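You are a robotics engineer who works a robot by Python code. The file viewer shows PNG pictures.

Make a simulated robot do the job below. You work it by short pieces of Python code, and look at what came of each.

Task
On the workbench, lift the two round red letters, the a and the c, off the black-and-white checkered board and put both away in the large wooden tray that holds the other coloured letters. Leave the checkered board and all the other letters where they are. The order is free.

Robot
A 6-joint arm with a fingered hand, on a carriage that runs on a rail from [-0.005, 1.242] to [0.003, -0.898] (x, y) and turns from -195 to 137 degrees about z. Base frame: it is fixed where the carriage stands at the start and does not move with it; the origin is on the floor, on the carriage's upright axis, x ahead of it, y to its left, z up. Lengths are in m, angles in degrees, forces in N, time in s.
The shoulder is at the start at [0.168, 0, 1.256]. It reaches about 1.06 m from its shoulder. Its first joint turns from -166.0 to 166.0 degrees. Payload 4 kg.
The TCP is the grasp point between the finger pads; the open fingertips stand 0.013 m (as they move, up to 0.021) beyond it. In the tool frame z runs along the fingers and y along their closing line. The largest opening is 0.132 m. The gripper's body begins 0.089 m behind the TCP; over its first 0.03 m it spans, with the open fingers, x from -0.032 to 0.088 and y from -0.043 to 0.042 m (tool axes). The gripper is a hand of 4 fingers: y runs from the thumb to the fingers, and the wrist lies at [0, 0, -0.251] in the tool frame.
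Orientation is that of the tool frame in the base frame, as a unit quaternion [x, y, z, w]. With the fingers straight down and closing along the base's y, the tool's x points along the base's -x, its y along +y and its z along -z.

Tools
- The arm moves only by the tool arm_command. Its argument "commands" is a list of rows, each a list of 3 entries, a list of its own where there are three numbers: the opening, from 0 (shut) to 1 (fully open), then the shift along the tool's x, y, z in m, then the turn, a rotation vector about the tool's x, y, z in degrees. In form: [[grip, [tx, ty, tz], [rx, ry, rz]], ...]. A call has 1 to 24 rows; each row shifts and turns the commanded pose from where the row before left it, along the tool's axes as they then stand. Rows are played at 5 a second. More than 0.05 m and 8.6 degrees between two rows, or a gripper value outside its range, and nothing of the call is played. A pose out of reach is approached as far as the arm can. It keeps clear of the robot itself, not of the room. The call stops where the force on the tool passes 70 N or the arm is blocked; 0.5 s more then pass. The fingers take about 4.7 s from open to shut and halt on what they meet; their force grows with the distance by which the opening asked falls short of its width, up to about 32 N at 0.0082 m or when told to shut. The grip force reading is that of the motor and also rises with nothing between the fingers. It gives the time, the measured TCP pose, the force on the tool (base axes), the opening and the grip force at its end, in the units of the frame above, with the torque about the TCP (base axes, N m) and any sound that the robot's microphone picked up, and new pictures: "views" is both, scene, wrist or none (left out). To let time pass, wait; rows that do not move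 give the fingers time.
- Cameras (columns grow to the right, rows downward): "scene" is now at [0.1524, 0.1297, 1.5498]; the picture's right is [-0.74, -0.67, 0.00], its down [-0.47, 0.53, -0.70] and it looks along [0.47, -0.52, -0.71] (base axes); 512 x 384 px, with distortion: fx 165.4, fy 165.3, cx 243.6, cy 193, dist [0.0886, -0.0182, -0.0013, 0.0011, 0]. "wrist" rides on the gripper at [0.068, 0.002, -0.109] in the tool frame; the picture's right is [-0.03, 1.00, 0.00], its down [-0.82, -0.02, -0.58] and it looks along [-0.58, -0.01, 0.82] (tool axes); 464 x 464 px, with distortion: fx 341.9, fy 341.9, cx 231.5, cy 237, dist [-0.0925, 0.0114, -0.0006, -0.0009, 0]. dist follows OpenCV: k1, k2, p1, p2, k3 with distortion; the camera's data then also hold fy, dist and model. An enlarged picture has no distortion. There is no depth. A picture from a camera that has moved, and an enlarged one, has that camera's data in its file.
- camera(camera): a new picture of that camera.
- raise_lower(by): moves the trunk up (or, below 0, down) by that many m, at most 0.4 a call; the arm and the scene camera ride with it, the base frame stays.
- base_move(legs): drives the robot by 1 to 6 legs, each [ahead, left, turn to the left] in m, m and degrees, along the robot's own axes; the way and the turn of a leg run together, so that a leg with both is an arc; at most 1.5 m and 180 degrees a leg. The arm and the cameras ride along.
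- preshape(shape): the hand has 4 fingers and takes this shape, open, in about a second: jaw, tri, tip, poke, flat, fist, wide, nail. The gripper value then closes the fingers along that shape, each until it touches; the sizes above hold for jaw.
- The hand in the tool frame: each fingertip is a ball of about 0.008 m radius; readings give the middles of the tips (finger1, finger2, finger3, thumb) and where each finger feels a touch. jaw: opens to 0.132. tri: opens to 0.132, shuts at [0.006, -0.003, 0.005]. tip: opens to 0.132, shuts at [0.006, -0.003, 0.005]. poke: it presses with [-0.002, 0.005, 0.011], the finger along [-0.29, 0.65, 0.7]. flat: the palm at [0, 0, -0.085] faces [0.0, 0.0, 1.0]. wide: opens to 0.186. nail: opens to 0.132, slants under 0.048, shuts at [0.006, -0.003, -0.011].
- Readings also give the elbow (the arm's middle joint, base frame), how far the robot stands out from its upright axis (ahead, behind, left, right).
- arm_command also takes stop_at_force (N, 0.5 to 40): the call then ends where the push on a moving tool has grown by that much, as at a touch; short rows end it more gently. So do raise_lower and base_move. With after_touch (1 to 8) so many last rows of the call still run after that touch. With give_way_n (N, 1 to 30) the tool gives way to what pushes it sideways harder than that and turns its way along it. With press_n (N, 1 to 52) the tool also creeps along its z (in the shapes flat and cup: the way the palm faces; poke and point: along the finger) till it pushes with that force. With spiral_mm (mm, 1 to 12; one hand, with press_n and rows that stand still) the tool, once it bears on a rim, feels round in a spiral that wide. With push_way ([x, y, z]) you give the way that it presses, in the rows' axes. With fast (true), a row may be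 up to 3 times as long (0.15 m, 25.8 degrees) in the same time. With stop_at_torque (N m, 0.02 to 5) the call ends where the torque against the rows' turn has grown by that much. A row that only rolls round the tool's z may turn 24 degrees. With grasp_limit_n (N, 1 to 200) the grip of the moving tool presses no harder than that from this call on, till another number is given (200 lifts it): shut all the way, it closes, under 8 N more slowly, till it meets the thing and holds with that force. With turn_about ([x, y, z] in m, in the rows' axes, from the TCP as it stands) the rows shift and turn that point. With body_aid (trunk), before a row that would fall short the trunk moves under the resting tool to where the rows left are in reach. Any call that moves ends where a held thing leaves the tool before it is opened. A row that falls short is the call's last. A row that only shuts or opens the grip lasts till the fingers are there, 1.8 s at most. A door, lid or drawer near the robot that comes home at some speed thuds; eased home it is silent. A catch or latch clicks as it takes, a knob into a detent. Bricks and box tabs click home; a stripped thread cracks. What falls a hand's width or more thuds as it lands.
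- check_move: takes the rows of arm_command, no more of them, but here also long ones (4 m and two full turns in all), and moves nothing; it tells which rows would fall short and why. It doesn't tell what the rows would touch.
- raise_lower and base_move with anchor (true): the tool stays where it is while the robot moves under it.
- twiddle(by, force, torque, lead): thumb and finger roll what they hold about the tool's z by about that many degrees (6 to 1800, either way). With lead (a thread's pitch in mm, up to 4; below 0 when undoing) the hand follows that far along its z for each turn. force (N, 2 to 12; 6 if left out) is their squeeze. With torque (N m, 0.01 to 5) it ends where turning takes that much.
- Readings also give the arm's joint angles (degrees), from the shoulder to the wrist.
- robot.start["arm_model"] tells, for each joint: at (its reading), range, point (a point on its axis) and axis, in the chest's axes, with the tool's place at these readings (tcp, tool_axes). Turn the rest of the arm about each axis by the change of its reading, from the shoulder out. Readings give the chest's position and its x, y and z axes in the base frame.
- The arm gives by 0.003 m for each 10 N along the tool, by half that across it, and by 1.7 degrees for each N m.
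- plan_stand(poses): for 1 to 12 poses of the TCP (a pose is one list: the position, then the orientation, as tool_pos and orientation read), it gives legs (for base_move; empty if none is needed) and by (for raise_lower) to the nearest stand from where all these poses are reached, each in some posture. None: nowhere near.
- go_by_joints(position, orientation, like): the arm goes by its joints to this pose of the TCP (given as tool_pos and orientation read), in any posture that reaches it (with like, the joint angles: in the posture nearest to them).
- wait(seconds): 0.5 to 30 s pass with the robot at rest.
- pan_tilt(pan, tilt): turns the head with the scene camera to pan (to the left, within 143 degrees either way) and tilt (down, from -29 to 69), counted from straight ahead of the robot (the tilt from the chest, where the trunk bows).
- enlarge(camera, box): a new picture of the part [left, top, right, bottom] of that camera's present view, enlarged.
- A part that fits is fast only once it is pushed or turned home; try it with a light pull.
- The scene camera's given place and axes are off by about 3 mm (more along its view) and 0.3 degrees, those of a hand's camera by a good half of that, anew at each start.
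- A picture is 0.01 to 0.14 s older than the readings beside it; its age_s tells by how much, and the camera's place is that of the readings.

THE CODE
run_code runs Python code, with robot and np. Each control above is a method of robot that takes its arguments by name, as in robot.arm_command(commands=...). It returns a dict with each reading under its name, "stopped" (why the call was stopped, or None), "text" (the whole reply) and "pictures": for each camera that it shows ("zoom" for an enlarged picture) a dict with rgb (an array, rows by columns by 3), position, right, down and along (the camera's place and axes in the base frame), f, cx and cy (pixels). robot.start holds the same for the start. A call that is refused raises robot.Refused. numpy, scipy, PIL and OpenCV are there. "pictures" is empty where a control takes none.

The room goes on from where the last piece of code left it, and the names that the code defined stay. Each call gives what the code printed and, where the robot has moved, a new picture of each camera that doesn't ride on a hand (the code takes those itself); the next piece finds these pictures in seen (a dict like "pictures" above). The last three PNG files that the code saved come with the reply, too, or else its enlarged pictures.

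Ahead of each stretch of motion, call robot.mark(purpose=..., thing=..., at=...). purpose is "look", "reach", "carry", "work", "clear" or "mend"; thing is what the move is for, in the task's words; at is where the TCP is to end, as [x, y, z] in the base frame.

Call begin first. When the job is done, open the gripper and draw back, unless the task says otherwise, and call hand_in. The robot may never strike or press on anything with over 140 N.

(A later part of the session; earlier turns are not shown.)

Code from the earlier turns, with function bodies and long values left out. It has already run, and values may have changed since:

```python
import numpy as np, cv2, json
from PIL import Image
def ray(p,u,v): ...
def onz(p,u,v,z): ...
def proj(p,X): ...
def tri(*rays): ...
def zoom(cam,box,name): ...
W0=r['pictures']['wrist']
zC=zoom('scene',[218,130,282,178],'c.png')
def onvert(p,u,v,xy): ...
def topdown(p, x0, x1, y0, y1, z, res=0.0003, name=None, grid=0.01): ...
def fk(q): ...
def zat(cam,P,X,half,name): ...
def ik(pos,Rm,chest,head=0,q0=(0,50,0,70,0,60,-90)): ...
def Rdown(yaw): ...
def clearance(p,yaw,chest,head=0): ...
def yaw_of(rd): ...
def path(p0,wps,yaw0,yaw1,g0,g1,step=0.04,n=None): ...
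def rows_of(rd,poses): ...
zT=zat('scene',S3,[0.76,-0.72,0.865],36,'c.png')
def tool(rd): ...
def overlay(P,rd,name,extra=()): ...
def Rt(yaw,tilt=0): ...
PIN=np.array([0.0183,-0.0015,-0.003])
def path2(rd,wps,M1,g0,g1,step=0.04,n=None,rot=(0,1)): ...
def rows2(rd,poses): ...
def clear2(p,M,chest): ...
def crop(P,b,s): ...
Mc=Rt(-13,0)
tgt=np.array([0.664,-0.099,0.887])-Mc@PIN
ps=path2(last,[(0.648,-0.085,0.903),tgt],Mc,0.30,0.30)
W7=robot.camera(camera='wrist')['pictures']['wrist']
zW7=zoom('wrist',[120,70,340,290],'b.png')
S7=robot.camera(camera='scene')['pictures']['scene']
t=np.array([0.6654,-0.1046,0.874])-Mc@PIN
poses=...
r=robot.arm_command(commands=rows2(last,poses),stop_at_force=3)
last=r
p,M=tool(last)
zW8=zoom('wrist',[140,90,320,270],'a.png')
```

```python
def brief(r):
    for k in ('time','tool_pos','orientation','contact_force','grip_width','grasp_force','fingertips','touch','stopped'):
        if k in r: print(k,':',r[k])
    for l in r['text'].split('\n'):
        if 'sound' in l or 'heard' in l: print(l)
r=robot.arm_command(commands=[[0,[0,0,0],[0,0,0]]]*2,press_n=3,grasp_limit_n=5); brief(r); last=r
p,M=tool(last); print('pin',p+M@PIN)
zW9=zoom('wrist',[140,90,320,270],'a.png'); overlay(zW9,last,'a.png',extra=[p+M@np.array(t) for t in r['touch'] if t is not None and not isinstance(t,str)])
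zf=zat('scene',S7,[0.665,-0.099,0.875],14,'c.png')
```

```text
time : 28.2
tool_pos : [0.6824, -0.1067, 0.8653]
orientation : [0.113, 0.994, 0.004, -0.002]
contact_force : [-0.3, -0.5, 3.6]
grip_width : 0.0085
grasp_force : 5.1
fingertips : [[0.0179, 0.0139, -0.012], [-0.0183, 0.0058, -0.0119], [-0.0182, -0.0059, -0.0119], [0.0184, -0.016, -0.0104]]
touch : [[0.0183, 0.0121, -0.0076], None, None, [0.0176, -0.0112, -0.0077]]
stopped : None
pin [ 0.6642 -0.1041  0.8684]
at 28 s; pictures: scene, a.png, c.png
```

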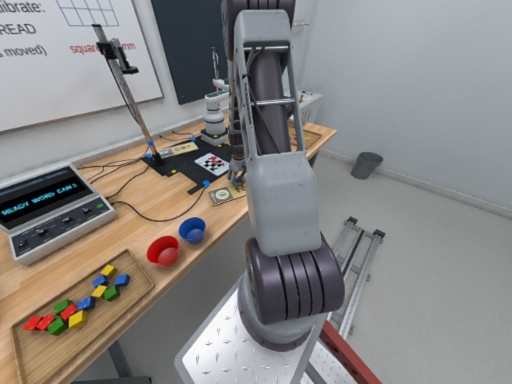

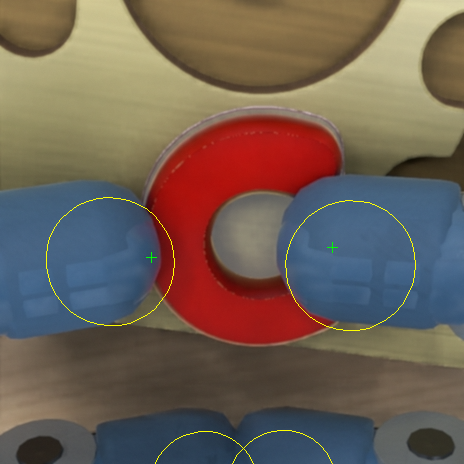

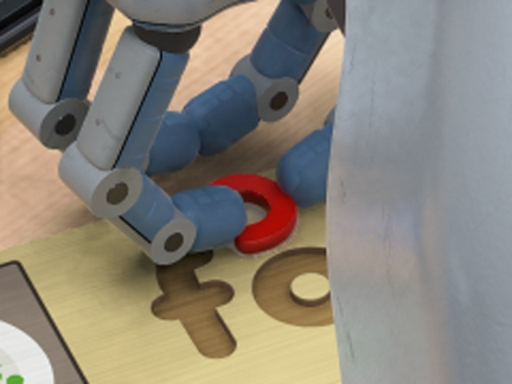

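```python
p,M=tool(last)
poses=[(p+np.array([dx,0,dz]),M,0) for dx,dz in ((0,0.004),(0,0.011),(-0.002,0.018))]
robot.mark(purpose='mend',thing='red letter c',at=[float(v) for v in poses[-1][0]])
r=robot.arm_command(commands=rows2(last,poses)); brief(r); last=r
p,M=tool(last)
zW10=zoom('wrist',[140,90,320,270],'a.png'); overlay(zW10,last,'a.png',extra=[p+M@np.array(t) for t in r.get('touch',[]) if t is not None])
zf=zat('scene',S7,[0.665,-0.099,0.885],14,'c.png')
```

```text
time : 29.1
tool_pos : [0.6817, -0.1071, 0.8794]
orientation : [0.113, 0.994, 0.004, -0.001]
contact_force : [-0.5, 1.3, -0.3]
grip_width : 0.0
grasp_force : 0.1
fingertips : [[0.0189, 0.0087, -0.01], [-0.0183, 0.0071, -0.0101], [-0.0183, -0.0066, -0.0089], [0.0186, -0.0099, -0.01]]
stopped : stopped in row 3: the held thing left the tool; the commanded pose is now the measured one
at 29 s; pictures: scene, a.png, c.png
```

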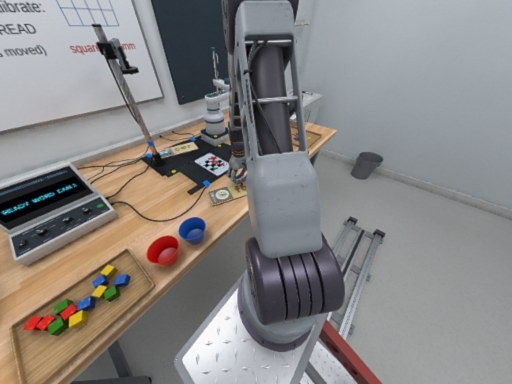

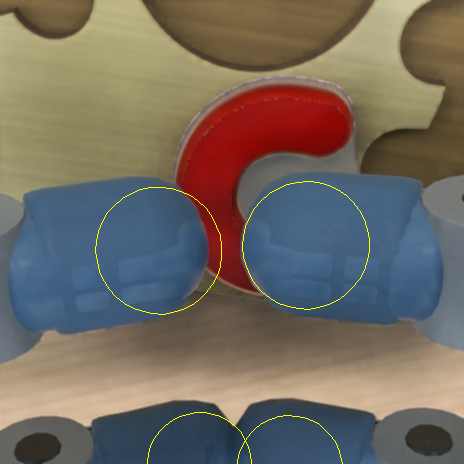

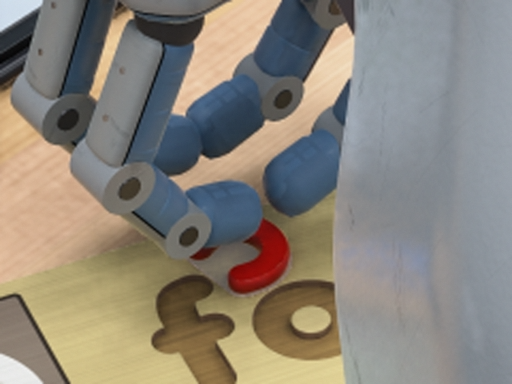

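```python
im,XX,YY=topdown(zW10,0.635,0.70,-0.135,-0.065,0.867,res=0.0001,name='a.png')
im,XX,YY=topdown(zW8,0.635,0.70,-0.135,-0.065,0.867,res=0.0001,name='b.png')
```

```text
at 29 s; pictures: a.png, b.png
```

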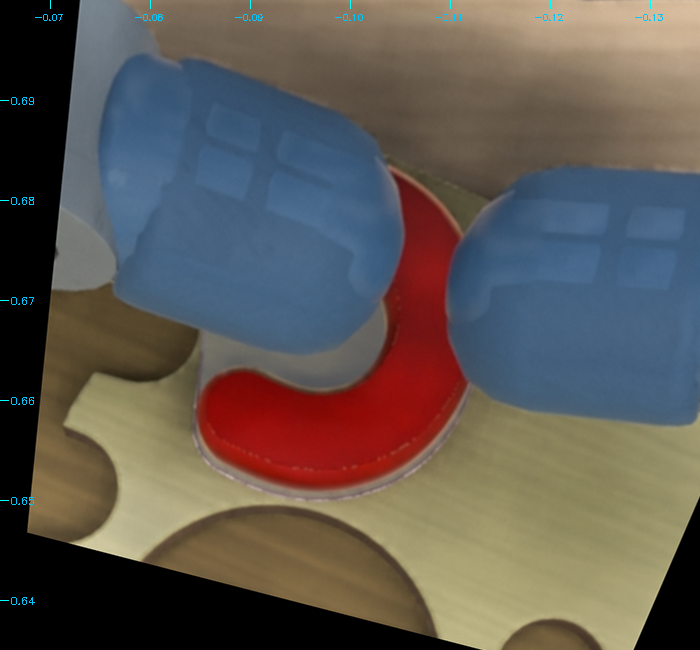

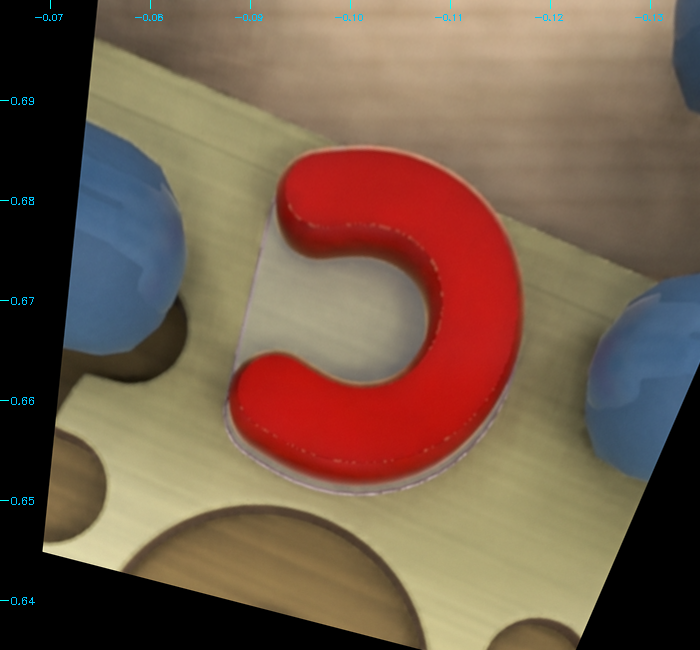

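```python
Mc=Rt(-5,0)
t=np.array([0.6665,-0.096,0.874])
robot.mark(purpose='mend',thing='red letter c',at=[0.667,-0.096,0.865])
ps=path2(last,[t+np.array([0.004,-0.003,0.003]),t],Mc,0.25,0.25,n=6)
r=robot.arm_command(commands=rows2(last,ps)); brief(r); last=r
p,M=tool(last)
zW11=zoom('wrist',[130,110,330,310],'a.png')
def plan_view(P,rd,ctr,z,name,half=0.04,res=0.0001):
    x0,x1,y0,y1=ctr[0]-half,ctr[0]+half,ctr[1]-half,ctr[1]+half
    topdown(P,x0,x1,y0,y1,z,res=res,name=name); g=np.array(Image.open(name)); p,M=tool(rd)
    for tp in rd['fingertips']:
        X=p+M@np.array(tp); cv2.circle(g,(int((y1-X[1])/res),int((x1-X[0])/res)),int(0.008/res),(255,255,0),1)
    cv2.drawMarker(g,(int((y1-p[1])/res),int((x1-p[0])/res)),(0,255,0),0,14,1)
    Image.fromarray(g).save(name)
plan_view(zW11,last,(0.667,-0.097),0.869,'b.png')
```

```text
time : 30.6
tool_pos : [0.6653, -0.095, 0.8744]
orientation : [0.042, 0.999, -0.002, -0.001]
contact_force : [0.6, 0.1, -0.6]
grip_width : 0.0298
grasp_force : 0.0
fingertips : [[0.0177, 0.024, -0.0108], [-0.0179, 0.0235, -0.0111], [-0.0181, -0.0237, -0.0099], [0.0175, -0.0254, -0.01]]
stopped : None
at 31 s; pictures: scene, a.png, b.png
```

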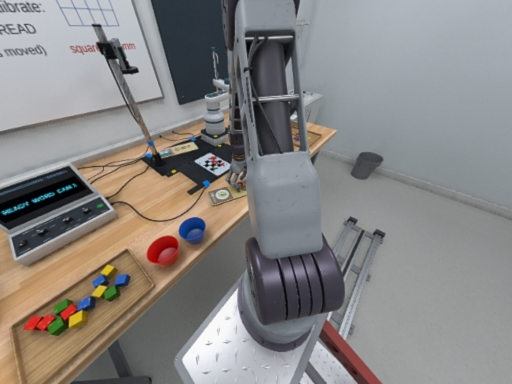

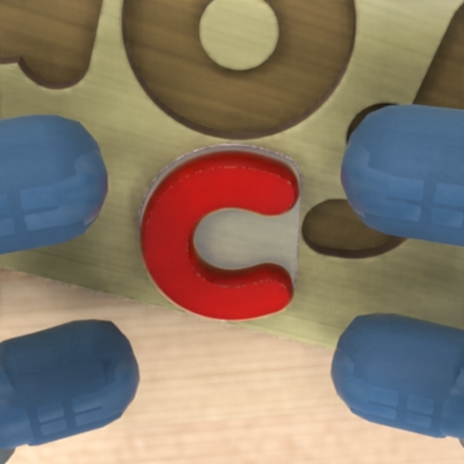

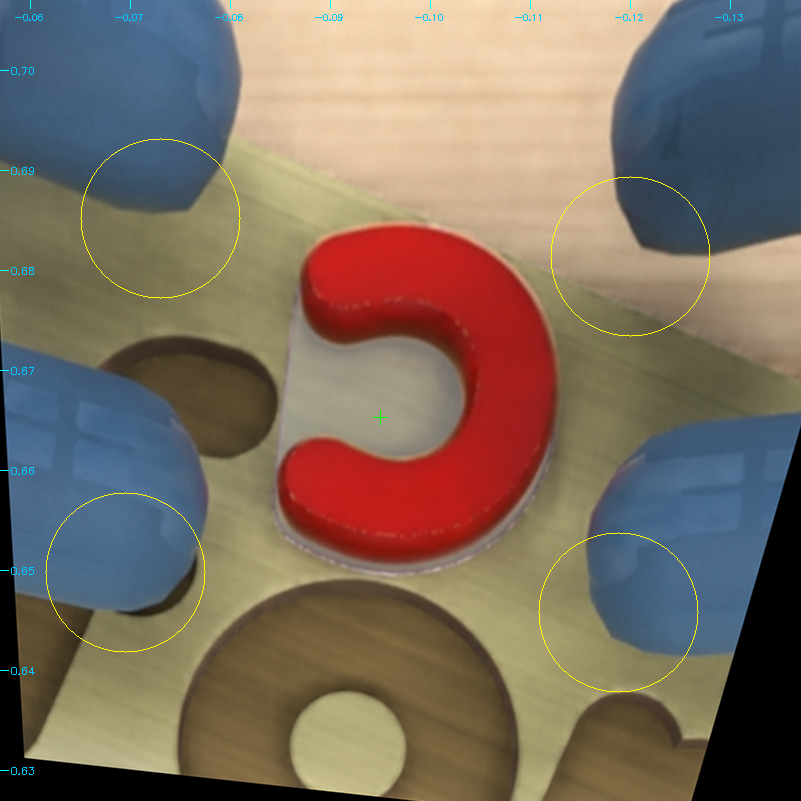

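```python
Mc=Rt(-7.5,0)
p,M=tool(last)
t=np.array([0.6673,-0.0962,0.869])
poses=[(p+(t-p)*np.array([0.7,0.7,0.4]),Mc,0.215),(t,Mc,0.215)]+[(t+np.array([0,0,-0.0012*i]),Mc,0.215) for i in range(1,8)]
r=robot.arm_command(commands=rows2(last,poses),stop_at_force=2.5); brief(r); last=r
zW12=zoom('wrist',[130,110,330,310],'a.png')
plan_view(zW12,last,(0.667,-0.097),0.869,'b.png')
```

```text
time : 32.4
tool_pos : [0.6692, -0.0976, 0.8647]
orientation : [0.067, 0.998, 0.0, 0.001]
contact_force : [0.5, -0.4, 0.5]
grip_width : 0.0294
grasp_force : 0.1
fingertips : [[0.0185, 0.0221, -0.0116], [-0.018, 0.0216, -0.0104], [-0.0175, -0.022, -0.0107], [0.017, -0.0217, -0.0109]]
touch : [[0.0203, 0.0166, -0.0018], None, None, None]
stopped : stopped in row 6: the force on the tool changed by as much as was asked; the commanded pose now lies on the row's line, as far along as the tool got
at 32 s; pictures: scene, a.png, b.png
```

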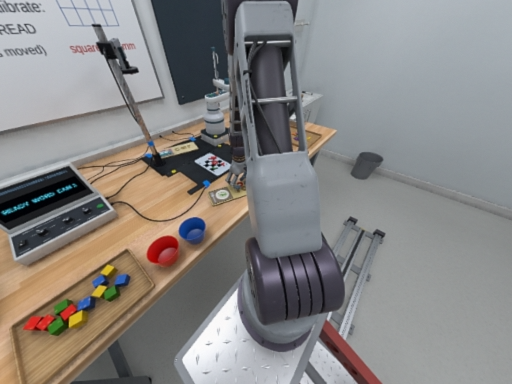

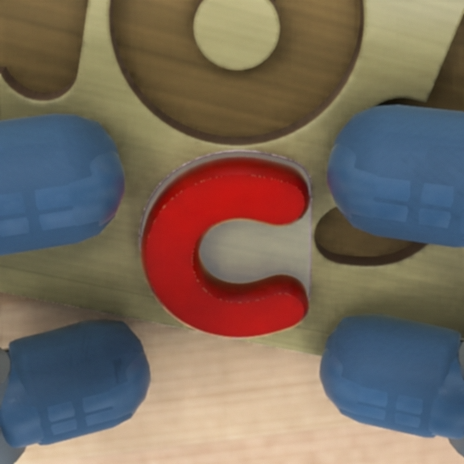

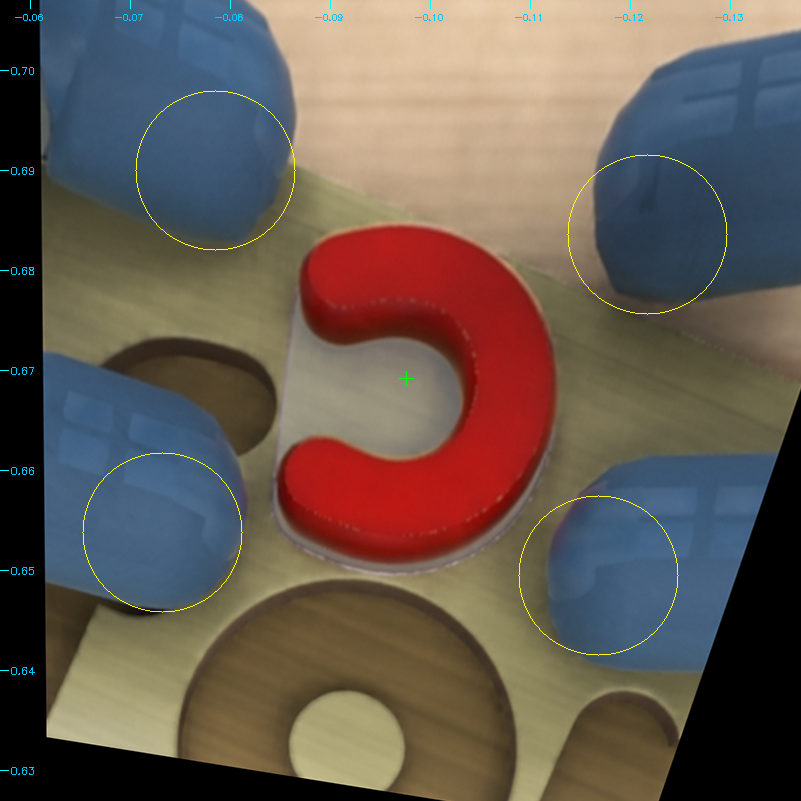

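```python
p,M=tool(last)
d=M.T@np.array([-0.0015,0.001,0])
r=robot.arm_command(commands=[[0.215,[float(v) for v in d],[0,0,0]]]+[[0,[0,0,0],[0,0,0]]]*2,press_n=2.5,grasp_limit_n=4); brief(r); last=r
p,M=tool(last)
zW13=zoom('wrist',[130,110,330,310],'a.png'); overlay(zW13,last,'a.png',extra=[p+M@np.array(t) for t in r.get('touch',[]) if t is not None])
zf=zat('scene',S7,[0.665,-0.099,0.875],14,'c.png')
```

```text
time : 34.6
tool_pos : [0.6676, -0.0963, 0.8653]
orientation : [0.067, 0.998, 0.0, 0.001]
contact_force : [0.4, 0.0, 2.3]
grip_width : 0.009
grasp_force : 4.1
fingertips : [[0.018, 0.0125, -0.0109], [-0.0173, 0.0089, -0.0109], [-0.0185, -0.0113, -0.0113], [0.019, -0.0145, -0.0111]]
touch : [[0.0134, 0.0071, -0.0032], [-0.0127, 0.0045, -0.0064], [-0.0133, -0.0063, -0.0047], [0.0134, -0.0109, -0.0021]]
stopped : None
at 35 s; pictures: scene, a.png, c.png
```

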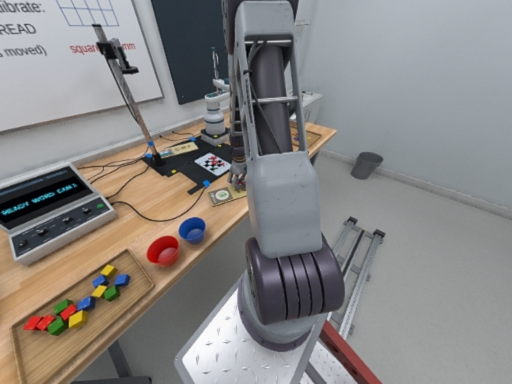

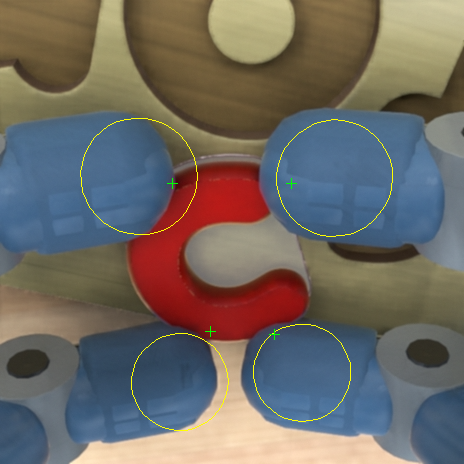

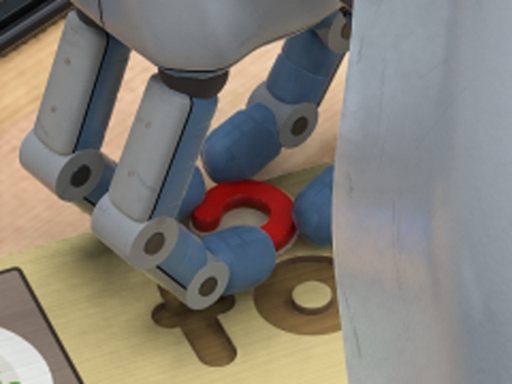

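```python
p,M=tool(last)
poses=[(p+np.array([dx,0,dz]),M,0) for dx,dz in ((0,0.004),(0,0.011),(-0.002,0.018))]
robot.mark(purpose='mend',thing='red letter c',at=[float(v) for v in poses[-1][0]])
r=robot.arm_command(commands=rows2(last,poses)); brief(r); last=r
p,M=tool(last)
zW14=zoom('wrist',[130,110,330,310],'a.png'); overlay(zW14,last,'a.png',extra=[p+M@np.array(t) for t in r.get('touch',[]) if t is not None])
zf=zat('scene',S7,[0.665,-0.099,0.89],14,'c.png')
```

```text
time : 35.7
tool_pos : [0.666, -0.0965, 0.882]
orientation : [0.067, 0.998, 0.0, 0.001]
contact_force : [-0.6, -0.3, 0.2]
grip_width : 0.0086
grasp_force : 2.9
fingertips : [[0.0179, 0.0122, -0.0108], [-0.0173, 0.0089, -0.0109], [-0.0185, -0.0113, -0.0113], [0.0192, -0.0155, -0.0102]]
touch : [[0.0142, 0.0071, -0.0048], [-0.0132, 0.0033, -0.0048], [-0.0129, -0.0062, -0.0059], [0.0143, -0.0107, -0.0042]]
stopped : None
at 36 s; pictures: scene, a.png, c.png
```

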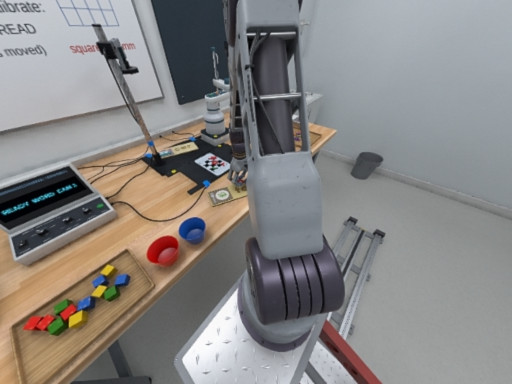

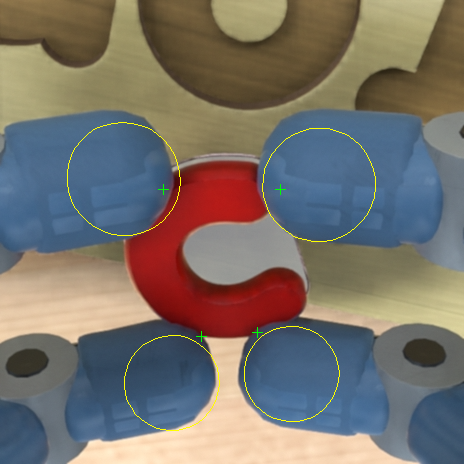

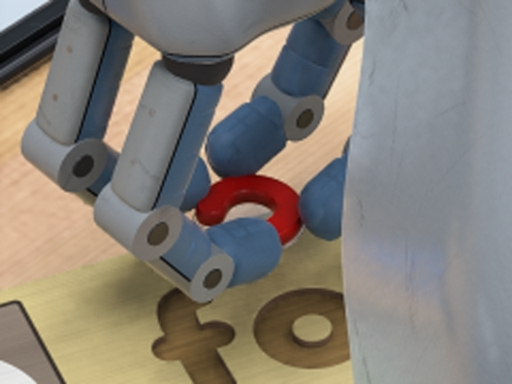

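```python
ps=path2(last,[(0.622,-0.145,0.893),(0.603,-0.25,0.897),(0.618,-0.435,0.90)],Rt(-5,0),0,0,step=0.032)
print(len(ps),min(clear2(p,M,last['chest position'])[0] for p,M,g in ps))
rows=rows2(last,ps); ck=robot.check_move(commands=rows)['text']
assert 'every row is in reach' in ck
robot.mark(purpose='carry',thing='red letter c',at=[0.618,-0.685,0.865])
r=robot.arm_command(commands=rows); brief(r); last=r
p,M=tool(last)
zW15=zoom('wrist',[130,110,330,310],'a.png'); overlay(zW15,last,'a.png',extra=[p+M@np.array(t) for t in r.get('touch',[]) if t is not None])
W15=robot.camera(camera='wrist')['pictures']['wrist'];Image.fromarray(W15['rgb']).save('b.png')
```

```text
14 0.10141015044536673
time : 38.9
tool_pos : [0.6159, -0.4356, 0.8993]
orientation : [0.045, 0.999, 0.003, 0.001]
contact_force : [0.8, 0.2, 0.2]
grip_width : 0.0086
grasp_force : 3.1
fingertips : [[0.0179, 0.0122, -0.0108], [-0.0173, 0.0089, -0.0109], [-0.0185, -0.0113, -0.0113], [0.0192, -0.0155, -0.0102]]
touch : [[0.0137, 0.0076, -0.0038], [-0.013, 0.0045, -0.0046], [-0.0145, -0.0055, -0.004], [0.0138, -0.0108, -0.0043]]
stopped : None
at 39 s; pictures: scene, a.png, b.png
```

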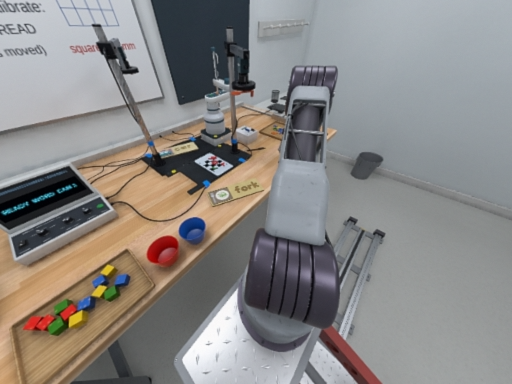

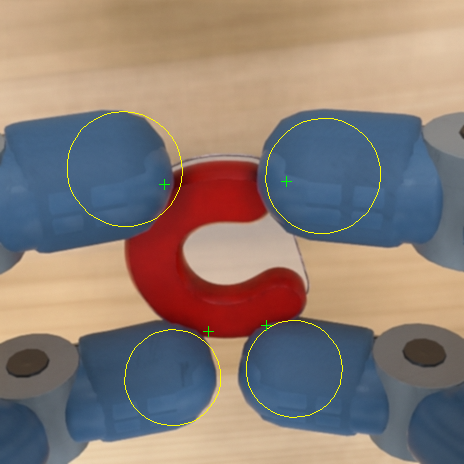

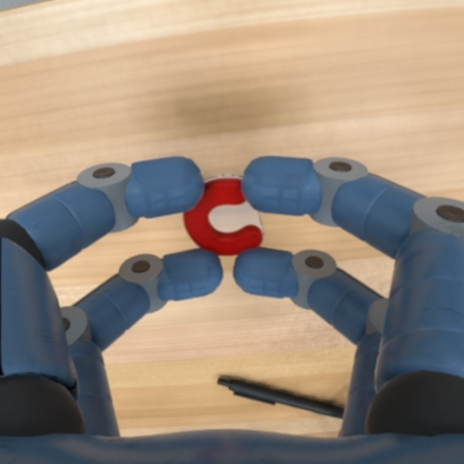

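```python
X1,e=tri(ray(zC,96,192),ray(zT,37,164),ray(W0,130,375));print(X1,e)
X2,e=tri(ray(zT,379,290),ray(W0,59,174));print(X2,e)
assert max(X1[2],X2[2])<0.888
r=robot.base_move(legs=[[0,-0.25,0]]); brief(r); last=r; print(r['chest position'],r['robot x, y, heading'])
W16=robot.camera(camera='wrist')['pictures']['wrist'];Image.fromarray(W16['rgb']).save('a.png')
plan_view(W16,last,(0.64,-0.685),0.865,'b.png',half=0.09,res=0.00025)
S16=robot.camera(camera='scene')['pictures']['scene']
zT16=zat('scene',S16,[0.74,-0.70,0.87],42,'c.png')
```

```text
[ 0.9605 -0.6177  0.8633] [0.0028116445179959173, 0.0004295567206025004, 0.0028705612806925883]
[ 0.5781 -0.6225  0.863 ] [0.0035989583865979687, 0.0035989583865977835]
time : 40.8
tool_pos : [0.6132, -0.6832, 0.8982]
orientation : [0.047, 0.999, 0.001, 0.001]
contact_force : [-0.1, -0.2, 0.7]
grip_width : 0.0086
grasp_force : 2.4
fingertips : [[0.0179, 0.0122, -0.0108], [-0.0173, 0.0089, -0.0109], [-0.0185, -0.0113, -0.0113], [0.0192, -0.0155, -0.0102]]
touch : [[0.0137, 0.007, -0.0042], [-0.0132, 0.0041, -0.0047], [-0.0136, -0.0058, -0.0043], [0.014, -0.0108, -0.0047]]
stopped : None
[0.2651, -0.0269, 1.1242] [-0.0, -0.0274, -0.7]
at 41 s; pictures: scene, a.png, b.png, c.png
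```

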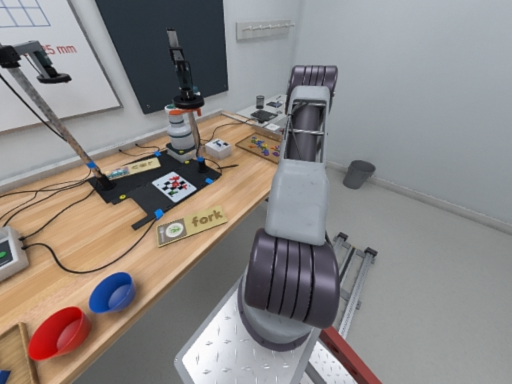

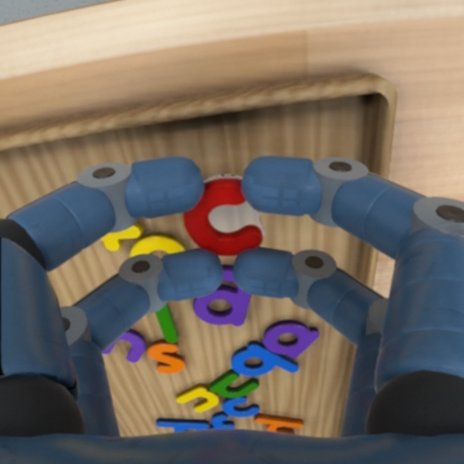

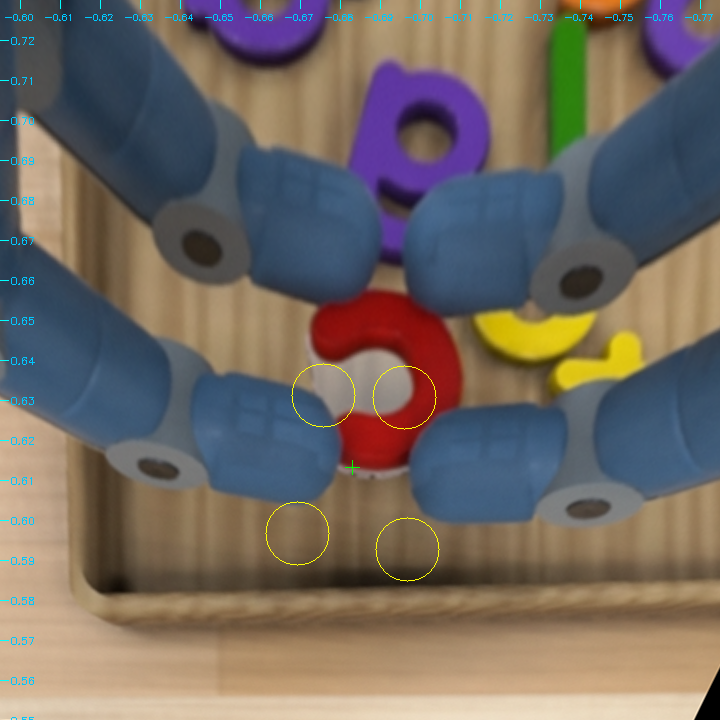

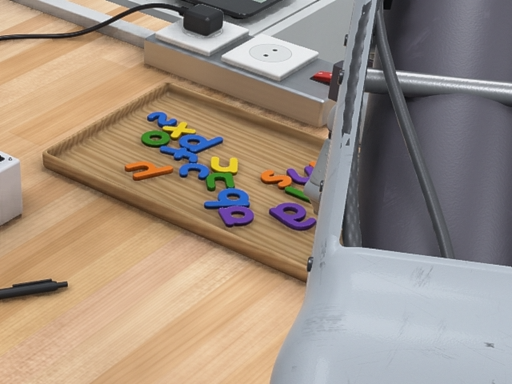

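```python
Mc=Rt(0,0)
p,M=tool(last)
t=np.array([0.6155,-0.682,0.874])
poses=path2(last,[t],Mc,0,0,n=3)+[(t+np.array([0,0,-0.002*i]),Mc,0) for i in range(1,11)]
robot.mark(purpose='carry',thing='red letter c',at=[0.616,-0.682,0.862])
r=robot.arm_command(commands=rows2(last,poses),stop_at_force=2); brief(r); last=r
W17=robot.camera(camera='wrist')['pictures']['wrist'];Image.fromarray(W17['rgb']).save('a.png')
```

```text
time : 44.1
tool_pos : [0.616, -0.6836, 0.8611]
orientation : [0.001, 1.0, 0.001, 0.001]
contact_force : [-0.7, 0.1, 0.1]
grip_width : 0.0089
grasp_force : 3.2
fingertips : [[0.0179, 0.0122, -0.0108], [-0.0173, 0.0089, -0.0109], [-0.0185, -0.0113, -0.0113], [0.019, -0.0152, -0.0107]]
touch : [[0.0142, 0.007, -0.005], [-0.0121, 0.0039, -0.0048], [-0.014, -0.0064, -0.0049], [0.0137, -0.0107, -0.0036]]
stopped : stopped in row 12: the force on the tool changed by as much as was asked; the commanded pose now lies on the row's line, as far along as the tool got
at 44 s; pictures: scene, a.png
```

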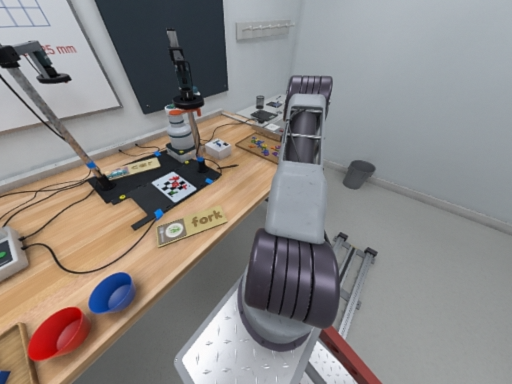

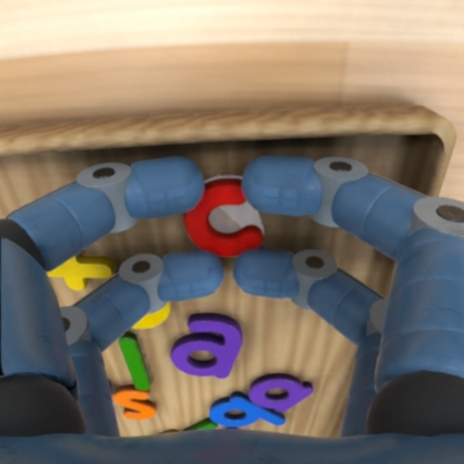

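```python
p,M=tool(last)
robot.mark(purpose='clear',thing='red letter c',at=[0.616,-0.6836,0.905])
poses=[(p,M,0.21)]+[(p+np.array([0,0,dz]),M,0.21) for dz in (0.004,0.014,0.03,0.044)]
r=robot.arm_command(commands=rows2(last,poses)); brief(r); last=r
W18=robot.camera(camera='wrist')['pictures']['wrist'];Image.fromarray(W18['rgb']).save('a.png')
S18=robot.camera(camera='scene')['pictures']['scene']
zD18=zat('scene',S18,[0.895,-0.128,0.87],24,'b.png')
im,XX,YY=topdown(zD18,0.82,0.98,-0.205,-0.055,0.870,res=0.0002,name='c.png')
```

```text
time : 46.6
tool_pos : [0.6163, -0.6813, 0.9062]
orientation : [0.001, 1.0, 0.0, 0.002]
contact_force : [0.4, -0.1, 0.2]
grip_width : 0.0282
grasp_force : 0.1
fingertips : [[0.0181, 0.0219, -0.011], [-0.018, 0.0206, -0.0106], [-0.0179, -0.0223, -0.011], [0.0178, -0.0225, -0.0113]]
stopped : None
at 47 s; pictures: scene, a.png, b.png, c.png
```

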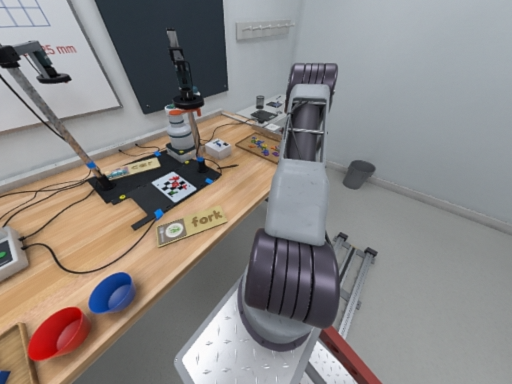

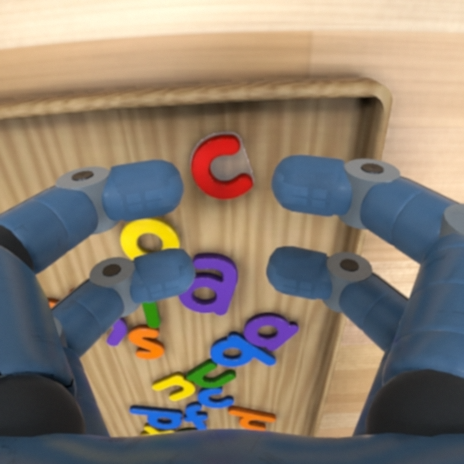

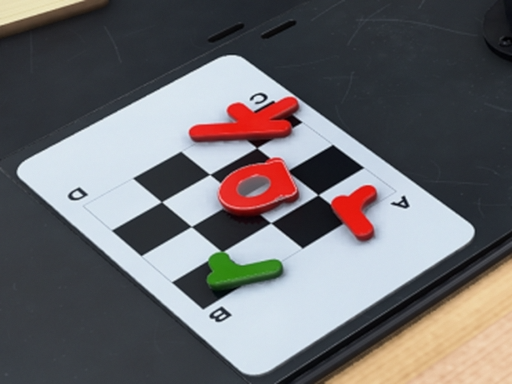

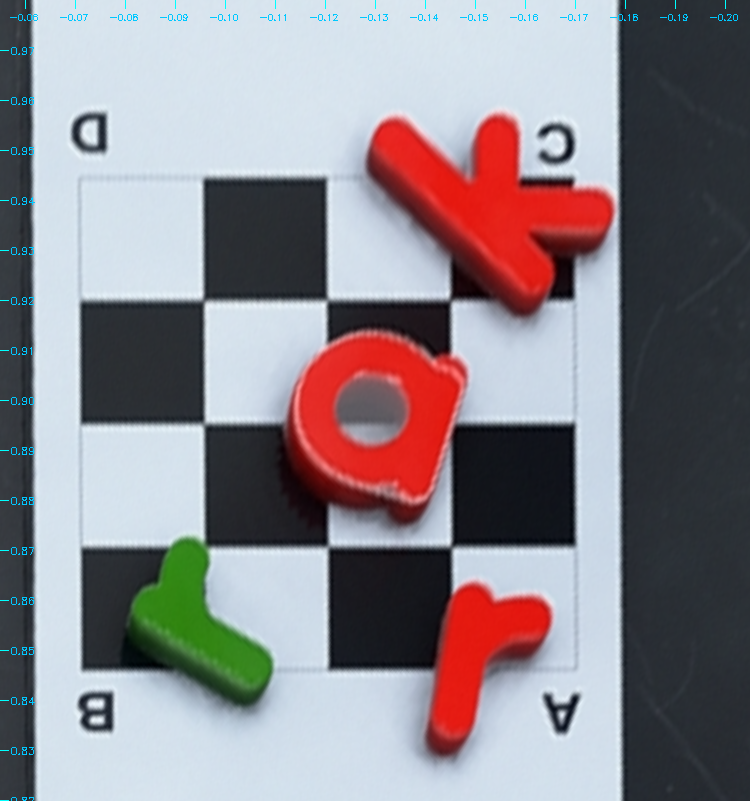

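```python
Ma=Rt(-12,0)
ta=np.array([0.8976,-0.1308,0.884])+Ma@np.array([0,-0.0025,0])
wps=[(0.598,-0.21,0.90),(0.635,-0.075,0.897),(0.73,-0.035,0.895),(0.835,-0.075,0.892),ta]
for cy in (0.27,0.29,0.31):
    ps=path2((np.array([0.616,-0.654+cy,0.906]),Rt(0)),wps,Ma,0.235,0.235)
    cl=[clear2(p,M,[0.2645,cy,1.124]) for p,M,g in ps]
    print(cy,len(ps),np.round([c[0] for c in cl],3),cl[-1][1].round())
robot.mark(purpose='reach',thing='red letter a',at=[float(v) for v in ta])
r=robot.base_move(legs=[[0,0.33,0]]); brief(r); last=r; print(r['chest position'],r['robot x, y, heading'])
```

```text
0.27 18 [0.145 0.139 0.129 0.119 0.113 0.114 0.121 0.124 0.125 0.122 0.119 0.118
 0.112 0.106 0.101 0.095 0.089 0.086] [  33.   64.    0.   54.    0.   62. -111.]
0.29 18 [0.136 0.131 0.123 0.116 0.113 0.116 0.124 0.124 0.125 0.122 0.12  0.118
 0.113 0.107 0.104 0.098 0.093 0.091] [  34.   66.    0.   49.    0.   65. -112.]
0.31 17 [0.128 0.124 0.117 0.113 0.115 0.121 0.125 0.126 0.123 0.121 0.12  0.115
 0.11  0.107 0.102 0.098 0.097] [  35.   69.    0.   44.    0.   68. -113.]
time : 48.9
tool_pos : [0.6137, -0.3534, 0.906]
orientation : [0.0, 1.0, 0.001, 0.001]
contact_force : [0.3, 0.7, 0.6]
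grip_width : 0.0282
grasp_force : 0.0
fingertips : [[0.0181, 0.0219, -0.011], [-0.018, 0.0206, -0.0106], [-0.0179, -0.0223, -0.011], [0.0178, -0.0225, -0.0113]]
stopped : None
[0.2626, 0.3015, 1.1255] [-0.0014, 0.305, -0.2]
at 49 s; pictures: scene
```

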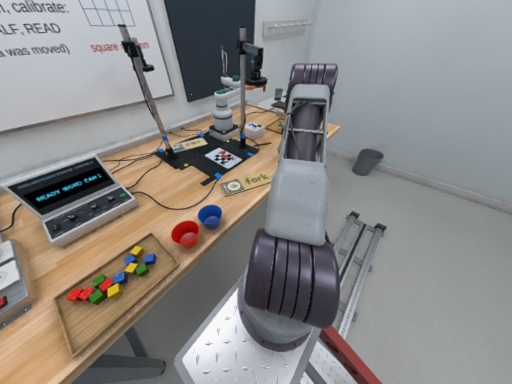

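```python
ps=path2(last,wps,Ma,0.235,0.235)
rows=rows2(last,ps); ck=robot.check_move(commands=rows)['text']
assert 'every row is in reach' in ck, ck
r=robot.arm_command(commands=rows); brief(r); last=r; print(ta)
W19=robot.camera(camera='wrist')['pictures']['wrist'];Image.fromarray(W19['rgb']).save('a.png')
zW19=zoom('wrist',[90,70,370,350],'b.png')
plan_view(zW19,last,(0.897,-0.133),0.875,'b.png',half=0.05,res=0.000125)
z=zoom('scene',[170,30,330,190],'c.png')
```

```text
time : 52.9
tool_pos : [0.8997, -0.1302, 0.8827]
orientation : [0.104, 0.995, 0.0, -0.004]
contact_force : [0.4, 0.3, -1.3]
grip_width : 0.0295
grasp_force : 0.1
fingertips : [[0.0179, 0.0237, -0.0113], [-0.0183, 0.0231, -0.0113], [-0.0182, -0.0241, -0.0097], [0.0182, -0.0229, -0.0116]]
stopped : None
[ 0.8971 -0.1332  0.884 ]
at 53 s; pictures: scene, a.png, b.png, c.png
```

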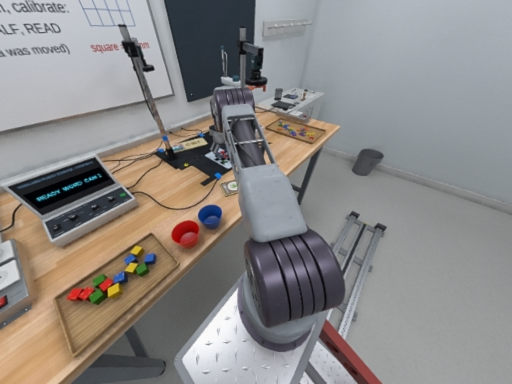

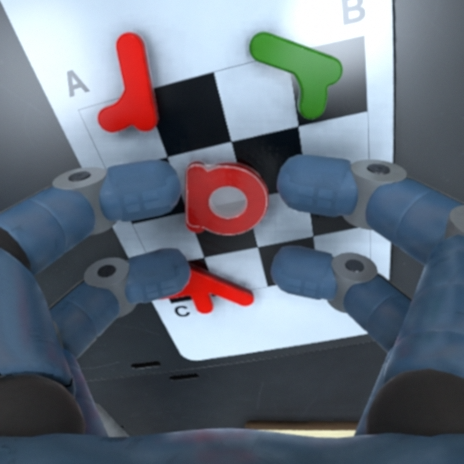

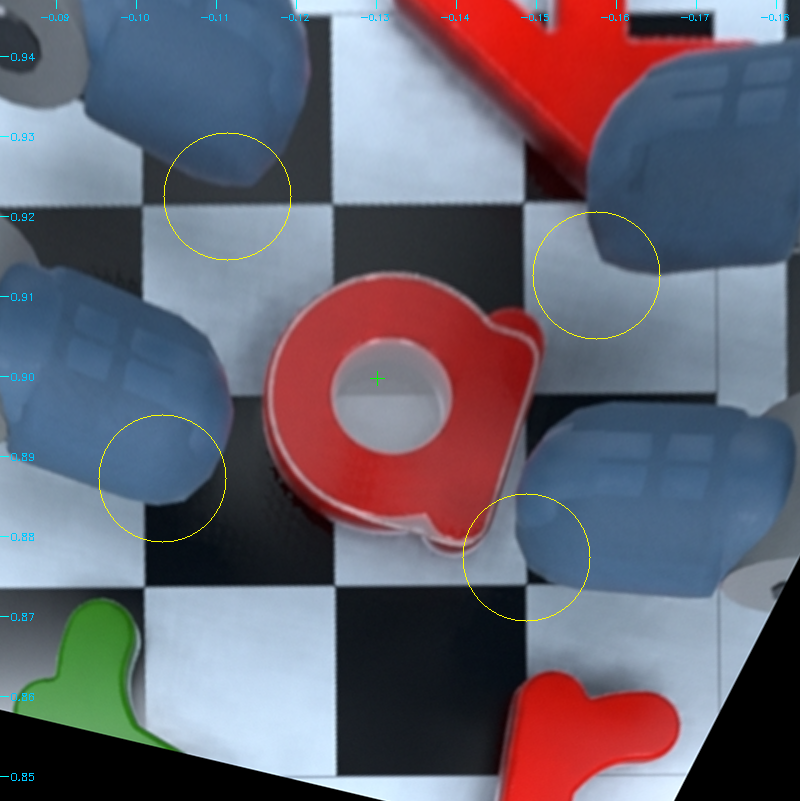

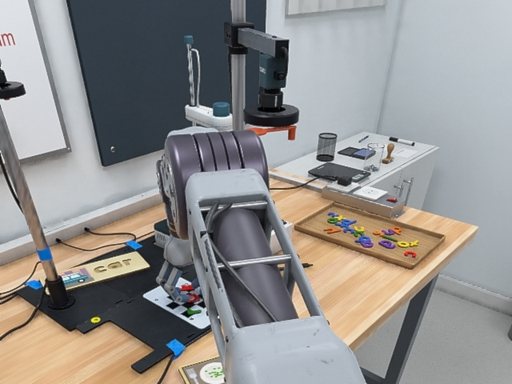

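```python
Ma=Rt(-13,0)
t=np.array([0.8972,-0.1348,0.877])
robot.mark(purpose='reach',thing='red letter a',at=[0.897,-0.135,0.868])
r=robot.arm_command(commands=rows2(last,path2(last,[t],Ma,0.235,0.235,n=2))); brief(r); last=r
zW20=zoom('wrist',[90,70,370,350],'a.png')
plan_view(zW20,last,(0.897,-0.133),0.8745,'b.png',half=0.05,res=0.000125)
```

```text
time : 53.7
tool_pos : [0.8969, -0.1361, 0.8764]
orientation : [0.113, 0.994, -0.001, 0.003]
contact_force : [0.0, -0.2, 0.0]
grip_width : 0.0295
grasp_force : 0.0
fingertips : [[0.0179, 0.0237, -0.0113], [-0.0183, 0.0231, -0.0113], [-0.0182, -0.0241, -0.0097], [0.0182, -0.0229, -0.0116]]
stopped : None
at 54 s; pictures: scene, a.png, b.png
```

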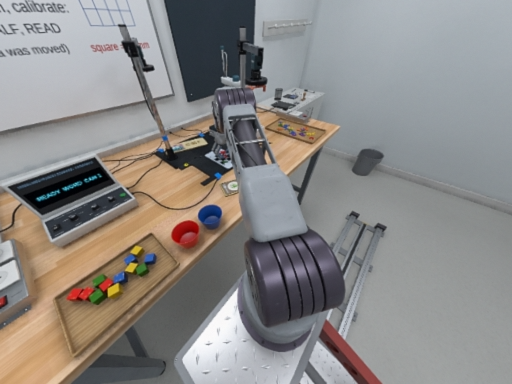

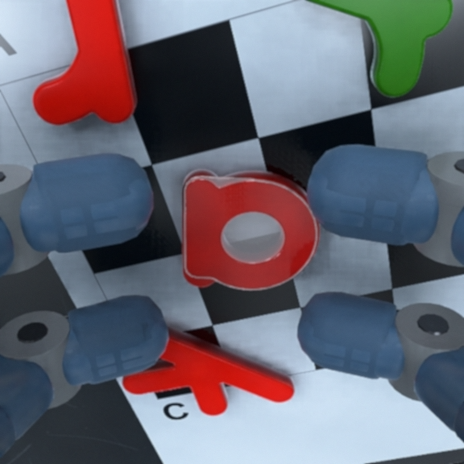

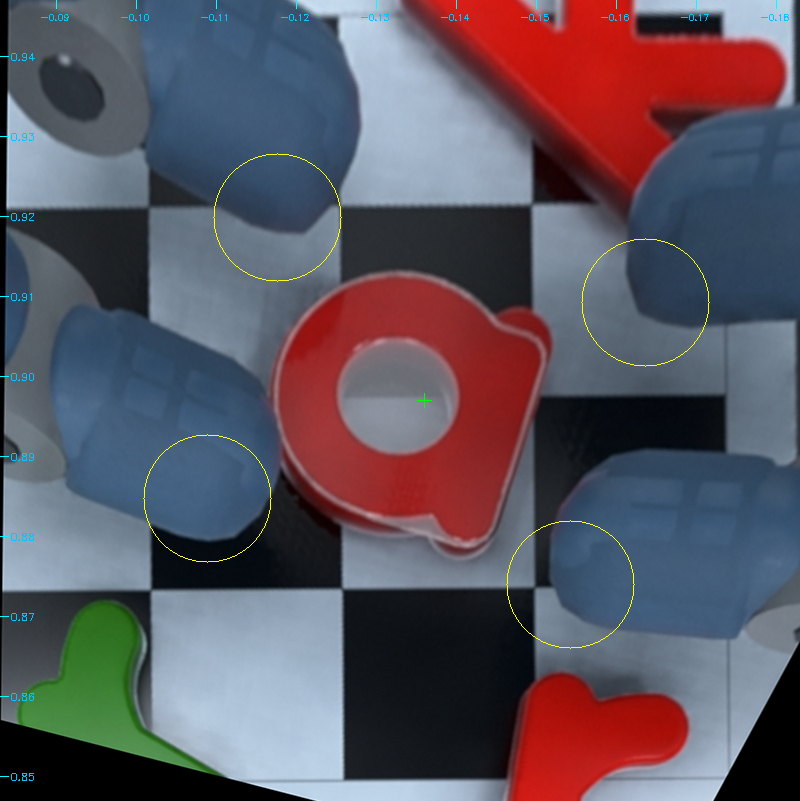

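```python
p,M=tool(last)
poses=[(p+np.array([0.0004,0.0004,-0.0025]),M,0.235),(p+np.array([0.0005,0.0005,-0.005]),M,0.235)]+[(p+np.array([0.0005,0.0005,-0.005-0.0012*i]),M,0.235) for i in range(1,9)]
r=robot.arm_command(commands=rows2(last,poses),stop_at_force=2.5); brief(r); last=r
zW21=zoom('wrist',[90,70,370,350],'a.png')
plan_view(zW21,last,(0.897,-0.133),0.8745,'a.png',half=0.05,res=0.000125)
p,M=tool(last)
if r['stopped'] and p[2]<0.8695 and np.linalg.norm(p[:2]-[0.8972,-0.1355])<0.002:
    r=robot.arm_command(commands=[[0,[0,0,0],[0,0,0]]]*2,press_n=2.5,grasp_limit_n=4); brief(r); last=r
    p,M=tool(last)
    zW22=zoom('wrist',[130,110,330,310],'b.png'); overlay(zW22,last,'b.png',extra=[p+M@np.array(t) for t in r.get('touch',[]) if t is not None])
    S22=robot.camera(camera='scene')['pictures']['scene']
    zf=zat('scene',S22,[0.897,-0.13,0.88],16,'c.png')
```

```text
time : 56.0
tool_pos : [0.8957, -0.1363, 0.8678]
orientation : [0.113, 0.994, -0.001, 0.003]
contact_force : [-0.2, 0.7, -0.2]
grip_width : 0.0311
grasp_force : 0.1
fingertips : [[0.0179, 0.0237, -0.0113], [-0.0183, 0.0231, -0.0113], [-0.0178, -0.0227, -0.0108], [0.0188, -0.0241, -0.0107]]
touch : [None, None, [-0.0139, -0.0182, -0.003], None]
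stopped : stopped in row 9: the force on the tool changed by as much as was asked; the commanded pose now lies on the row's line, as far along as the tool got
time : 57.7
tool_pos : [0.8958, -0.1363, 0.8681]
orientation : [0.113, 0.994, -0.001, 0.004]
contact_force : [1.5, -0.2, 2.9]
grip_width : 0.0167
grasp_force : 3.9
fingertips : [[0.0178, 0.0164, -0.0104], [-0.0187, 0.0133, -0.0122], [-0.0178, -0.0153, -0.0115], [0.0196, -0.0181, -0.0108]]
touch : [[0.0145, 0.0127, -0.0039], [-0.0138, 0.0096, -0.0056], [-0.0127, -0.0117, -0.0077], [0.014, -0.0116, -0.0043]]
stopped : None
at 58 s; pictures: scene, a.png, b.png, c.png
```

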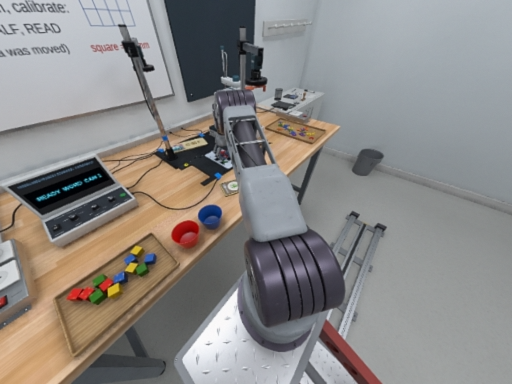

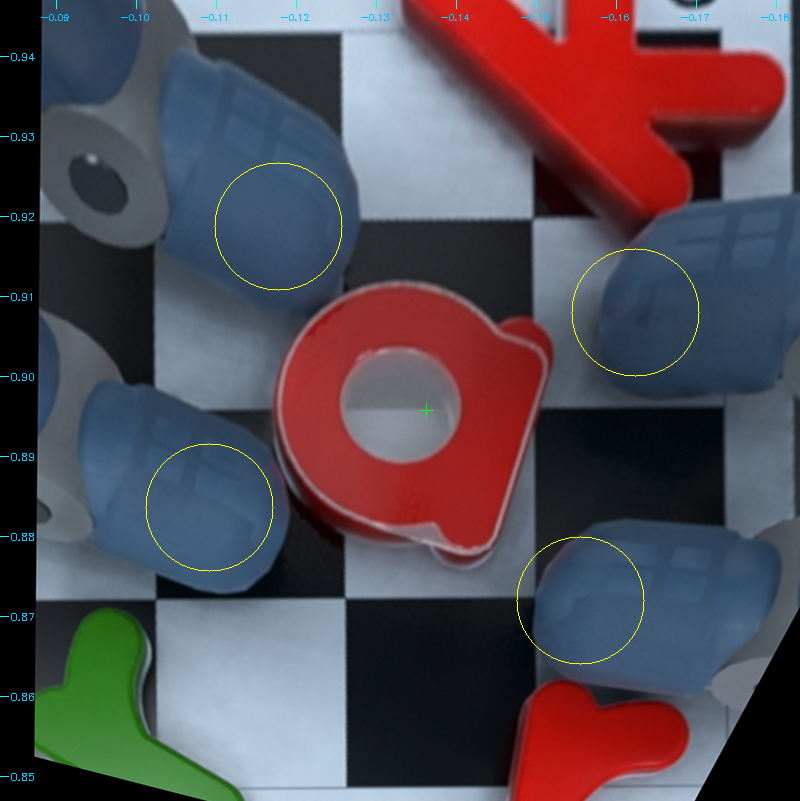

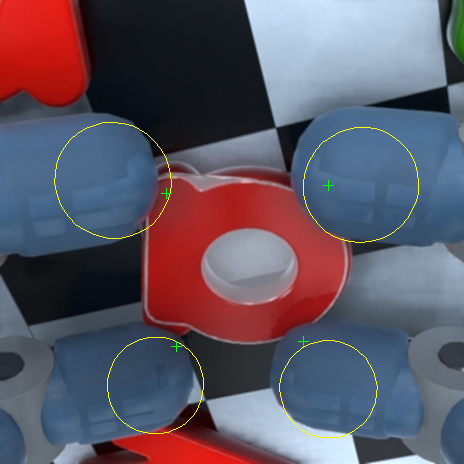

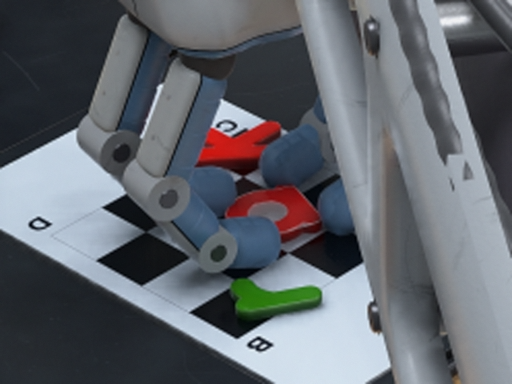

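```python
p,M=tool(last)
poses=[(p+np.array([0,0,dz]),M,0) for dz in (0.004,0.011,0.018,0.024)]
robot.mark(purpose='carry',thing='red letter a',at=[float(v) for v in poses[-1][0]])
r=robot.arm_command(commands=rows2(last,poses)); brief(r); last=r
p,M=tool(last)
zW23=zoom('wrist',[130,110,330,310],'a.png'); overlay(zW23,last,'a.png',extra=[p+M@np.array(t) for t in r.get('touch',[]) if t is not None])
zf=zat('scene',S22,[0.897,-0.13,0.89],16,'b.png')
zT22=zat('scene',S22,[0.76,-0.72,0.865],36,'c.png')
im,XX,YY=topdown(zT22,0.53,0.99,-0.88,-0.56,0.863,res=0.0006,name='c.png',grid=0.05)
```

```text
time : 59.0
tool_pos : [0.8939, -0.138, 0.8912]
orientation : [0.113, 0.994, -0.001, 0.003]
contact_force : [0.4, 0.1, -0.4]
grip_width : 0.0143
grasp_force : 3.7
fingertips : [[0.0179, 0.0164, -0.0112], [-0.0177, 0.0139, -0.0122], [-0.0175, -0.0094, -0.0114], [0.0198, -0.0182, -0.0097]]
touch : [[0.0132, 0.0108, -0.0036], [-0.0142, 0.0064, -0.0046], None, [0.0144, -0.0131, -0.0038]]
stopped : None
at 59 s; pictures: scene, a.png, b.png, c.png
```

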